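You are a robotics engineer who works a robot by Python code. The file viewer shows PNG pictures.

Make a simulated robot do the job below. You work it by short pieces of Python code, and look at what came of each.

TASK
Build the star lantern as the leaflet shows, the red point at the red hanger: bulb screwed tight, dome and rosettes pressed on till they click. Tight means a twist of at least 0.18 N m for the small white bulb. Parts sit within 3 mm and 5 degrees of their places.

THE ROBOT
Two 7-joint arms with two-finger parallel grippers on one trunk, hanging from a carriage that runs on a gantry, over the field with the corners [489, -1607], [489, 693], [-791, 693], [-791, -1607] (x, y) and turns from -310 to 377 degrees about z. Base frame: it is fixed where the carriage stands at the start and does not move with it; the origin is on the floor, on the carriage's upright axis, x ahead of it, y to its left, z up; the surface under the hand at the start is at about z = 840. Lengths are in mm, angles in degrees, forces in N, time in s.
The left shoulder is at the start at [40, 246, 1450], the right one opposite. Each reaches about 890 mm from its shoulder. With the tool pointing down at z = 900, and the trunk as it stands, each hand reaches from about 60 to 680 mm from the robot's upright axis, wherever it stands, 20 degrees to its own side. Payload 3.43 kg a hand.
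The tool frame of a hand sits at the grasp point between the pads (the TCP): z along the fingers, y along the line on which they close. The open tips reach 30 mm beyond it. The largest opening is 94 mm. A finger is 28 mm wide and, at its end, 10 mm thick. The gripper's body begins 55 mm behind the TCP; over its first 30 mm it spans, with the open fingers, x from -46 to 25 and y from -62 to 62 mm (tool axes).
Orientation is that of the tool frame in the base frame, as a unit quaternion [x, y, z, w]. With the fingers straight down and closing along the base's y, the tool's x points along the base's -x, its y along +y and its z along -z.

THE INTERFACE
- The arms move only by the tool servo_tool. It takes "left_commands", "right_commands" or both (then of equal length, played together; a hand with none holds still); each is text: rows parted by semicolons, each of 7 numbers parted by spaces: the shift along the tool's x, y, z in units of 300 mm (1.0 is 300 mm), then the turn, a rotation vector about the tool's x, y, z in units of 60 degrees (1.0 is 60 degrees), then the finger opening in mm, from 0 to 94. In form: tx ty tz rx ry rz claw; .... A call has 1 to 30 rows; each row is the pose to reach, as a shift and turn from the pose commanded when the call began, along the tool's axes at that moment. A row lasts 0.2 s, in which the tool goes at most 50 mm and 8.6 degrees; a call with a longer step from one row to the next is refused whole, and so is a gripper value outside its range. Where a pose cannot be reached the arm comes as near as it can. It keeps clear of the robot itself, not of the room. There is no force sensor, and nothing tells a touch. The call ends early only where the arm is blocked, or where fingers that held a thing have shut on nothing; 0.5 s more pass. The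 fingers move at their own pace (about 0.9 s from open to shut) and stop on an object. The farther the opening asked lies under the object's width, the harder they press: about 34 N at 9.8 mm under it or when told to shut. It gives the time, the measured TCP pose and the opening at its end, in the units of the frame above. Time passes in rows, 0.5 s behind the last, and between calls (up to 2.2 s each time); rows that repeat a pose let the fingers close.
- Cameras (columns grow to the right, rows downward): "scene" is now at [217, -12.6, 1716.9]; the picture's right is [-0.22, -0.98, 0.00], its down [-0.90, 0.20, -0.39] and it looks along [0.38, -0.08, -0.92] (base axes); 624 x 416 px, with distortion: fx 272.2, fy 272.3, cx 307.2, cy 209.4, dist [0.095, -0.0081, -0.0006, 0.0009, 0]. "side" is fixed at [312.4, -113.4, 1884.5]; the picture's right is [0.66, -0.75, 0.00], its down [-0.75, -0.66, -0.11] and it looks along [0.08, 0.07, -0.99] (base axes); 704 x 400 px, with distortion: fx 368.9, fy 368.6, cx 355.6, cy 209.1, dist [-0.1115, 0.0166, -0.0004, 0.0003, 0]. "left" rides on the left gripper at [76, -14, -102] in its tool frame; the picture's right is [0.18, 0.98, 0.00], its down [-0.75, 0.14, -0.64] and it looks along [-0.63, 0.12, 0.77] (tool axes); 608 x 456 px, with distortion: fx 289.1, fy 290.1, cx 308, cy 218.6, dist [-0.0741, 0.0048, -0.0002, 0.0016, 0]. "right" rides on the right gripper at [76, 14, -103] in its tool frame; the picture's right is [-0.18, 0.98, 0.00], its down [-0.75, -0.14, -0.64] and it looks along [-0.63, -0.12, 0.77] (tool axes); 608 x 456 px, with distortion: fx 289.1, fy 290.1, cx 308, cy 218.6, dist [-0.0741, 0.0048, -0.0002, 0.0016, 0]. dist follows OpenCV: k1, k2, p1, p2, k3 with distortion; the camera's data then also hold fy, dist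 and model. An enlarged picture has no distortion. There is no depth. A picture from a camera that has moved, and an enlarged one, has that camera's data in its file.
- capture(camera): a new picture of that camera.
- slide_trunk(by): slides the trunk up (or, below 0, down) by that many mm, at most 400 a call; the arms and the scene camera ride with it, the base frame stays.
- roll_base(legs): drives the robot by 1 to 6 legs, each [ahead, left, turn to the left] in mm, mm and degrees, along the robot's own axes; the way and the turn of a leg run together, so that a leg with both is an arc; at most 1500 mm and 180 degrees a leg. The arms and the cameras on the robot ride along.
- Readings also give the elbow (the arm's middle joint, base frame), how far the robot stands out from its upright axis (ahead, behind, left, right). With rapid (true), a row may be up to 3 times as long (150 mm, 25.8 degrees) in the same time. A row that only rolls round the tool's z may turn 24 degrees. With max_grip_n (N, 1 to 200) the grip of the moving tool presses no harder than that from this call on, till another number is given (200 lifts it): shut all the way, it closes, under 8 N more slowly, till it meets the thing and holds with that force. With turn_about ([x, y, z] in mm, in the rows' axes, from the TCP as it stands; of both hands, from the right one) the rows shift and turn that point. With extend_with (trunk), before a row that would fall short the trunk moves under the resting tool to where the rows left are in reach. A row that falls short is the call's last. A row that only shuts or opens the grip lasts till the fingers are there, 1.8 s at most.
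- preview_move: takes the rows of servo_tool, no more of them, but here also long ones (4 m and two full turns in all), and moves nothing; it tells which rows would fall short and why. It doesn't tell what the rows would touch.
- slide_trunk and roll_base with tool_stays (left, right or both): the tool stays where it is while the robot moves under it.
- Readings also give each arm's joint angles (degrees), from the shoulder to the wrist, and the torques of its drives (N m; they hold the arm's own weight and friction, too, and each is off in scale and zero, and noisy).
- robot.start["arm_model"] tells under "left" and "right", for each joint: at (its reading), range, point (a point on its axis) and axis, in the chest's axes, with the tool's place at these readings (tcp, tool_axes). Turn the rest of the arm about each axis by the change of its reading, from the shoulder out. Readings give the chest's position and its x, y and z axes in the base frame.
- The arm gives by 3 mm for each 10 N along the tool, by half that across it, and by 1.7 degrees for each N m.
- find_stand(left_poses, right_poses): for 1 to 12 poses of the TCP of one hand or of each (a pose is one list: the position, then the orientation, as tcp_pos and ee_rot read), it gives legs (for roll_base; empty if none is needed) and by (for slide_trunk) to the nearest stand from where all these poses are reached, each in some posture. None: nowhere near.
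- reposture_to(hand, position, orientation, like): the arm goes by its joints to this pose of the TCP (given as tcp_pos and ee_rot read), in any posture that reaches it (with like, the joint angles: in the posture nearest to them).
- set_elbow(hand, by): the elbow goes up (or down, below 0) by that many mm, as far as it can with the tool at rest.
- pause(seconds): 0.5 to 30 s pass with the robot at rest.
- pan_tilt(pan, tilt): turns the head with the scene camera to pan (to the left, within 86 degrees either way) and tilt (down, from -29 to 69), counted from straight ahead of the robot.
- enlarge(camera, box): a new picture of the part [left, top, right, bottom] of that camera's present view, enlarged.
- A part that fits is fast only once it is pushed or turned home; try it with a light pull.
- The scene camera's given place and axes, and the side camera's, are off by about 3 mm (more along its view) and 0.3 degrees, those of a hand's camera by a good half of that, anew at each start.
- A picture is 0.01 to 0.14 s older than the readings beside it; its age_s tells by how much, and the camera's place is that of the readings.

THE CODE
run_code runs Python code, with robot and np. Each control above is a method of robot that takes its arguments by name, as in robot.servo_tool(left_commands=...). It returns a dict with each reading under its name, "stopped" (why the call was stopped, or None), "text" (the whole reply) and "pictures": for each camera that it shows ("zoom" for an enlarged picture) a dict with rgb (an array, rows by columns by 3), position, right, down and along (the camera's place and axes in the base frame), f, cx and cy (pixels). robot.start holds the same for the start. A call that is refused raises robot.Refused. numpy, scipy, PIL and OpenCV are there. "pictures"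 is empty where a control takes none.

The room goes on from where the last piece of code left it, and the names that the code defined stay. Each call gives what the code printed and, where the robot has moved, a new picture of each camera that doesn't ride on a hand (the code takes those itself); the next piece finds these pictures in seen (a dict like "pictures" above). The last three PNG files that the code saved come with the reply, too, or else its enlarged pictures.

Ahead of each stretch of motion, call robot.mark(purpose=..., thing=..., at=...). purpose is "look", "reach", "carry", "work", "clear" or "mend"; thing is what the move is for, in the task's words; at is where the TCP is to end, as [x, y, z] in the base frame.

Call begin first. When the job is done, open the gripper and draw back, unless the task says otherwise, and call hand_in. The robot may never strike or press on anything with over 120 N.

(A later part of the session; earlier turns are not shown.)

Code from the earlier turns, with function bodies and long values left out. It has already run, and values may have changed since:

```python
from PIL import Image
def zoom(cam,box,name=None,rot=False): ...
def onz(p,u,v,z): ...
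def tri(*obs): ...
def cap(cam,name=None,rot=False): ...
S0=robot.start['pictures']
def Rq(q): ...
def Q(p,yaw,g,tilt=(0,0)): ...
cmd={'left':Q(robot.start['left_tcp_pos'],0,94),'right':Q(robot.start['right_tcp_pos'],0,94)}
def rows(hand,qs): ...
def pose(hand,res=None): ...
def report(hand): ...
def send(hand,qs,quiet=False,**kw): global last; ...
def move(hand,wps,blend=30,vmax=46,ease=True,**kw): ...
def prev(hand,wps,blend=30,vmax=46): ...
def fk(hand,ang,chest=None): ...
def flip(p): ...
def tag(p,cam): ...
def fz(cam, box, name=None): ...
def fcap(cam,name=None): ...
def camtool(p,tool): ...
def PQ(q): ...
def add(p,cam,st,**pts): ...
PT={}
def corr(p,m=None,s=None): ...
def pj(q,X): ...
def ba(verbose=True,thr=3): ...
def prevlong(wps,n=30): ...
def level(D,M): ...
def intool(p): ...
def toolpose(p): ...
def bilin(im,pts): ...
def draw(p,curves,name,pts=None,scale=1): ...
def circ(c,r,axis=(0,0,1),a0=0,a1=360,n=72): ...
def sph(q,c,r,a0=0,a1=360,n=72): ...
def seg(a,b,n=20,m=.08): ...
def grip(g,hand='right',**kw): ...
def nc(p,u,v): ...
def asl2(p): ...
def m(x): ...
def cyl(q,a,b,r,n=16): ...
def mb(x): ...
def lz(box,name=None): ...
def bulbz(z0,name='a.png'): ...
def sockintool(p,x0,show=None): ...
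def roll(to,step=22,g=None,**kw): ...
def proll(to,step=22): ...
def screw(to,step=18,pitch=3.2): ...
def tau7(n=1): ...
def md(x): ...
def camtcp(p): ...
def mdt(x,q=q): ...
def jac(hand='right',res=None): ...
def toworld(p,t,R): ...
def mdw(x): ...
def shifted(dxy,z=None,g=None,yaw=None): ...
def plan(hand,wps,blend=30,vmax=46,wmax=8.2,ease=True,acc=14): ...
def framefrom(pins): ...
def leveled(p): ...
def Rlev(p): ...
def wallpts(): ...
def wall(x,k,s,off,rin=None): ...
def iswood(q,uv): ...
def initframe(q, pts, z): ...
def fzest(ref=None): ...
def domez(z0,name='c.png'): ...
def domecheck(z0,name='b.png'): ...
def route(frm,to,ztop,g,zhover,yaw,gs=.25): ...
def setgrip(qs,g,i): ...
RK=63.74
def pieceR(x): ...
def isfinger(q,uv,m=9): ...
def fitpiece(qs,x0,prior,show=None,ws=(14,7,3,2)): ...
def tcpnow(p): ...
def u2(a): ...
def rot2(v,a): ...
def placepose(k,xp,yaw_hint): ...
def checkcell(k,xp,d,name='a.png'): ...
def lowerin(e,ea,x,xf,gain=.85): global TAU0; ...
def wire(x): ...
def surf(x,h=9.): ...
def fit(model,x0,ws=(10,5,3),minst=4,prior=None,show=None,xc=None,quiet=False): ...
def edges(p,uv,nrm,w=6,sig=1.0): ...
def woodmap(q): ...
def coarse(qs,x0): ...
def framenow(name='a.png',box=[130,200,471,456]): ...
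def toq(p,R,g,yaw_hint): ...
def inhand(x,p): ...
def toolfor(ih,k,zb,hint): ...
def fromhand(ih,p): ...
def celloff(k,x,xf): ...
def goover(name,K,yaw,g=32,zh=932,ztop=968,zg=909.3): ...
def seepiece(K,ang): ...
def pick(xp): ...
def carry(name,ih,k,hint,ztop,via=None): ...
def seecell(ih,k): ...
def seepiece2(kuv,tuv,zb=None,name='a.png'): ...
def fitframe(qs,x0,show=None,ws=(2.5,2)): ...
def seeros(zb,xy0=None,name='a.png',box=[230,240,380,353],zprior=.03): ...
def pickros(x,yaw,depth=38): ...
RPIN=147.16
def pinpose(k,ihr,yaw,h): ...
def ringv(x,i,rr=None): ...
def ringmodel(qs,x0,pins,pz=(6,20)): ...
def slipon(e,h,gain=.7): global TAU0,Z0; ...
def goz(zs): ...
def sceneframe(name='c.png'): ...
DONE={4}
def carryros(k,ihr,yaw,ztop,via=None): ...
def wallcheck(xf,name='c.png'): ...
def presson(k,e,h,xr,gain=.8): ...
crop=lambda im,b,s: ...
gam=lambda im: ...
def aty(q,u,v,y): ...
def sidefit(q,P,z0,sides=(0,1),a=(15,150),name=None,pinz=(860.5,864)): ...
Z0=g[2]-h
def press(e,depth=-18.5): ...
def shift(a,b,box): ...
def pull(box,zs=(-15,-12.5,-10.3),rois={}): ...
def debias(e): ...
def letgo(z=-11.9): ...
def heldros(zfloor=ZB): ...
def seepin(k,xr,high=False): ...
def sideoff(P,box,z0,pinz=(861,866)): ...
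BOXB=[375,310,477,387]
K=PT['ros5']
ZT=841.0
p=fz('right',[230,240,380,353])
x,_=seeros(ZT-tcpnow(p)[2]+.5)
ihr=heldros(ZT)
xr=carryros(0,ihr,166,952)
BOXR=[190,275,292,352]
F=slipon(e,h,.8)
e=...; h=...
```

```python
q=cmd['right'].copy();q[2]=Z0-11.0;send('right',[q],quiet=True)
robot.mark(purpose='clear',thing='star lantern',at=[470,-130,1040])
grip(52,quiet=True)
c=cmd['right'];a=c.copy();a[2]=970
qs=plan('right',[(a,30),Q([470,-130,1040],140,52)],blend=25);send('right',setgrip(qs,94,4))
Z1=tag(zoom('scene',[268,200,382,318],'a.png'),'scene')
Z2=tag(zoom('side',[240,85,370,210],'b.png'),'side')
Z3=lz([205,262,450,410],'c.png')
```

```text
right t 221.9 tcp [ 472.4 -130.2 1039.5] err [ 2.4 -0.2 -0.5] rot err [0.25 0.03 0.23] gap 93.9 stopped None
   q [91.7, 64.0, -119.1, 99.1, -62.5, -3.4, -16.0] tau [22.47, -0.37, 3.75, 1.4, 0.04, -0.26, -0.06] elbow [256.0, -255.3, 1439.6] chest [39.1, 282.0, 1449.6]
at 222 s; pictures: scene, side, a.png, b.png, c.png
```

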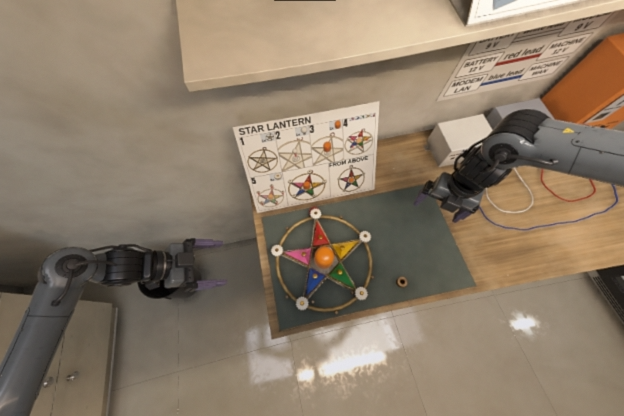

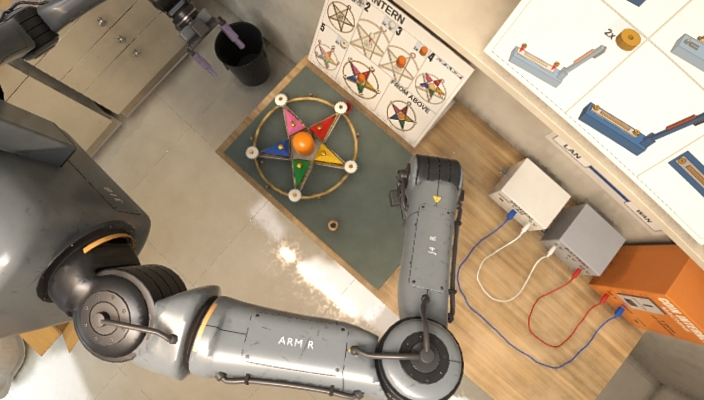

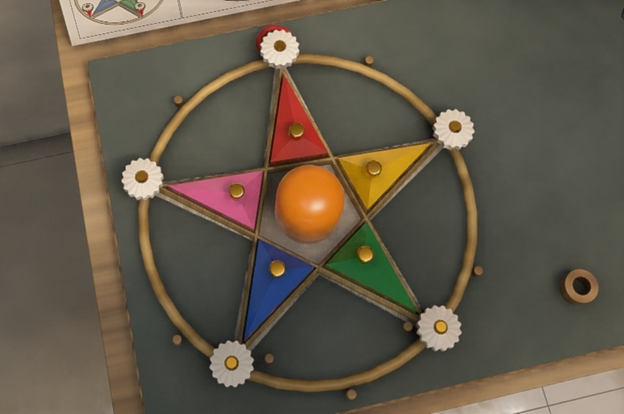

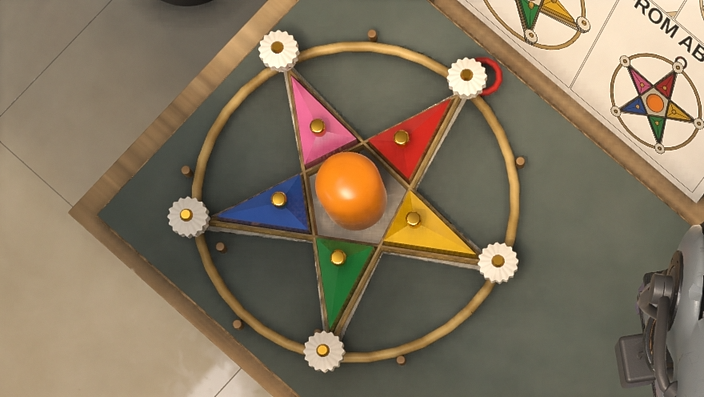

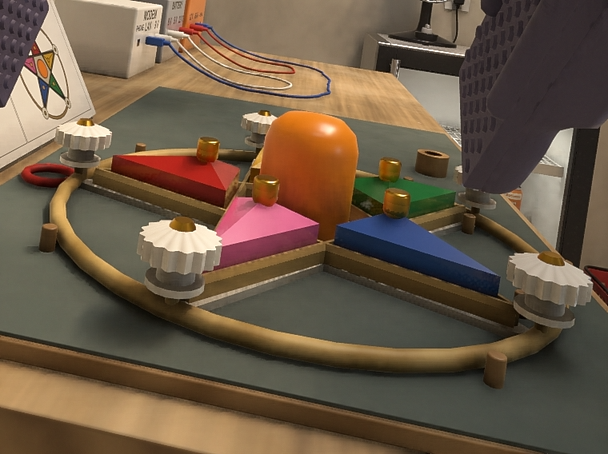

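```python
q1,q2,q3=corr(Z1),corr(Z2),corr(Z3)
ros={0:((280,45),(467,75),(87,120)),1:((141,176),(277,47),(183,221)),2:((231,363),(186,215),(551,254)),3:((441,327),(322,350),None),4:((455,127),(497,262),(264,112))}
kn={0:((296,130),(402,137),(208,140)),1:((237,190),(317,125),(267,179)),2:((277,268),(279,199),(398,192)),3:((365,253),(338,257),(391,161)),4:((374,167),(413,218),None)}
def loc(v,z): return tri((q1,*v[0]),(q2,*v[1]),(q3,*v[2]))[0] if v[2] else (onz(q1,*v[0],z)+onz(q2,*v[1],z))/2
Rs=np.array([loc(ros[k],894.3) for k in range(5)]);c,a,rr=framefrom(Rs);print(c,a,rr)
for k in range(5):
    Kk=loc(kn[k],895.8);print(k,'rosette off',Rs[k,:2]-c[:2]-RPIN*u2(a+72*k),'z',Rs[k,2].round(1),'| point off',Kk[:2]-c[:2]-RK*u2(a+72*k),'z',Kk[2].round(1))
now=cap('side')['rgb'];st=S0['side']['rgb']
for n,b in dict(leaflet=(392,70,450,132),stand=(326,216,342,228),board=(360,275,395,292),box=(625,250,680,300)).items(): print(n,shift(st,now,b))
Image.fromarray(np.concatenate([st,now],0)).save('a.png')
```

```text
[433.9  184.51 893.8 ] -3.2547284510969403 147.0057340600494
0 rosette off [-0.22 -0.28] z 893.9 | point off [ 1.08 -0.05] z 895.6
1 rosette off [-0.05  0.13] z 893.6 | point off [-0.33  0.12] z 896.1
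2 rosette off [ 0.12 -0.17] z 894.1 | point off [ 0.26 -0.21] z 896.0
3 rosette off [0.19 0.01] z 894.3 | point off [0.36 0.  ] z 895.6
4 rosette off [-0.04  0.3 ] z 893.1 | point off [0.82 0.51] z 895.8
leaflet (0.0, 0.0, 0.95)
stand (0.0, -0.25, 0.85)
board (-0.25, -0.5, 0.91)
box (0.25, -0.25, 0.99)
at 222 s; pictures: a.png
```

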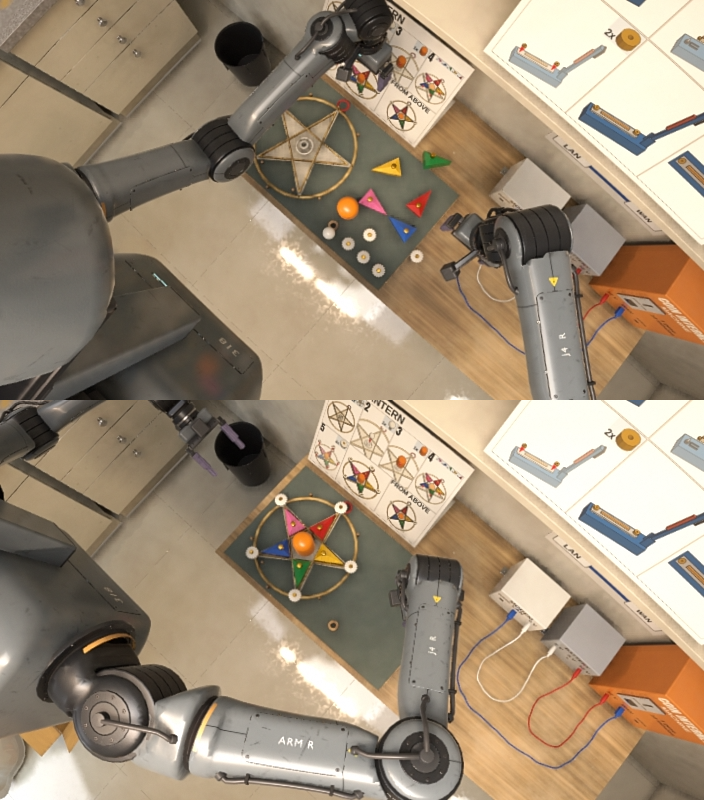

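Request:
hand_in()

```text
Handed in.
```

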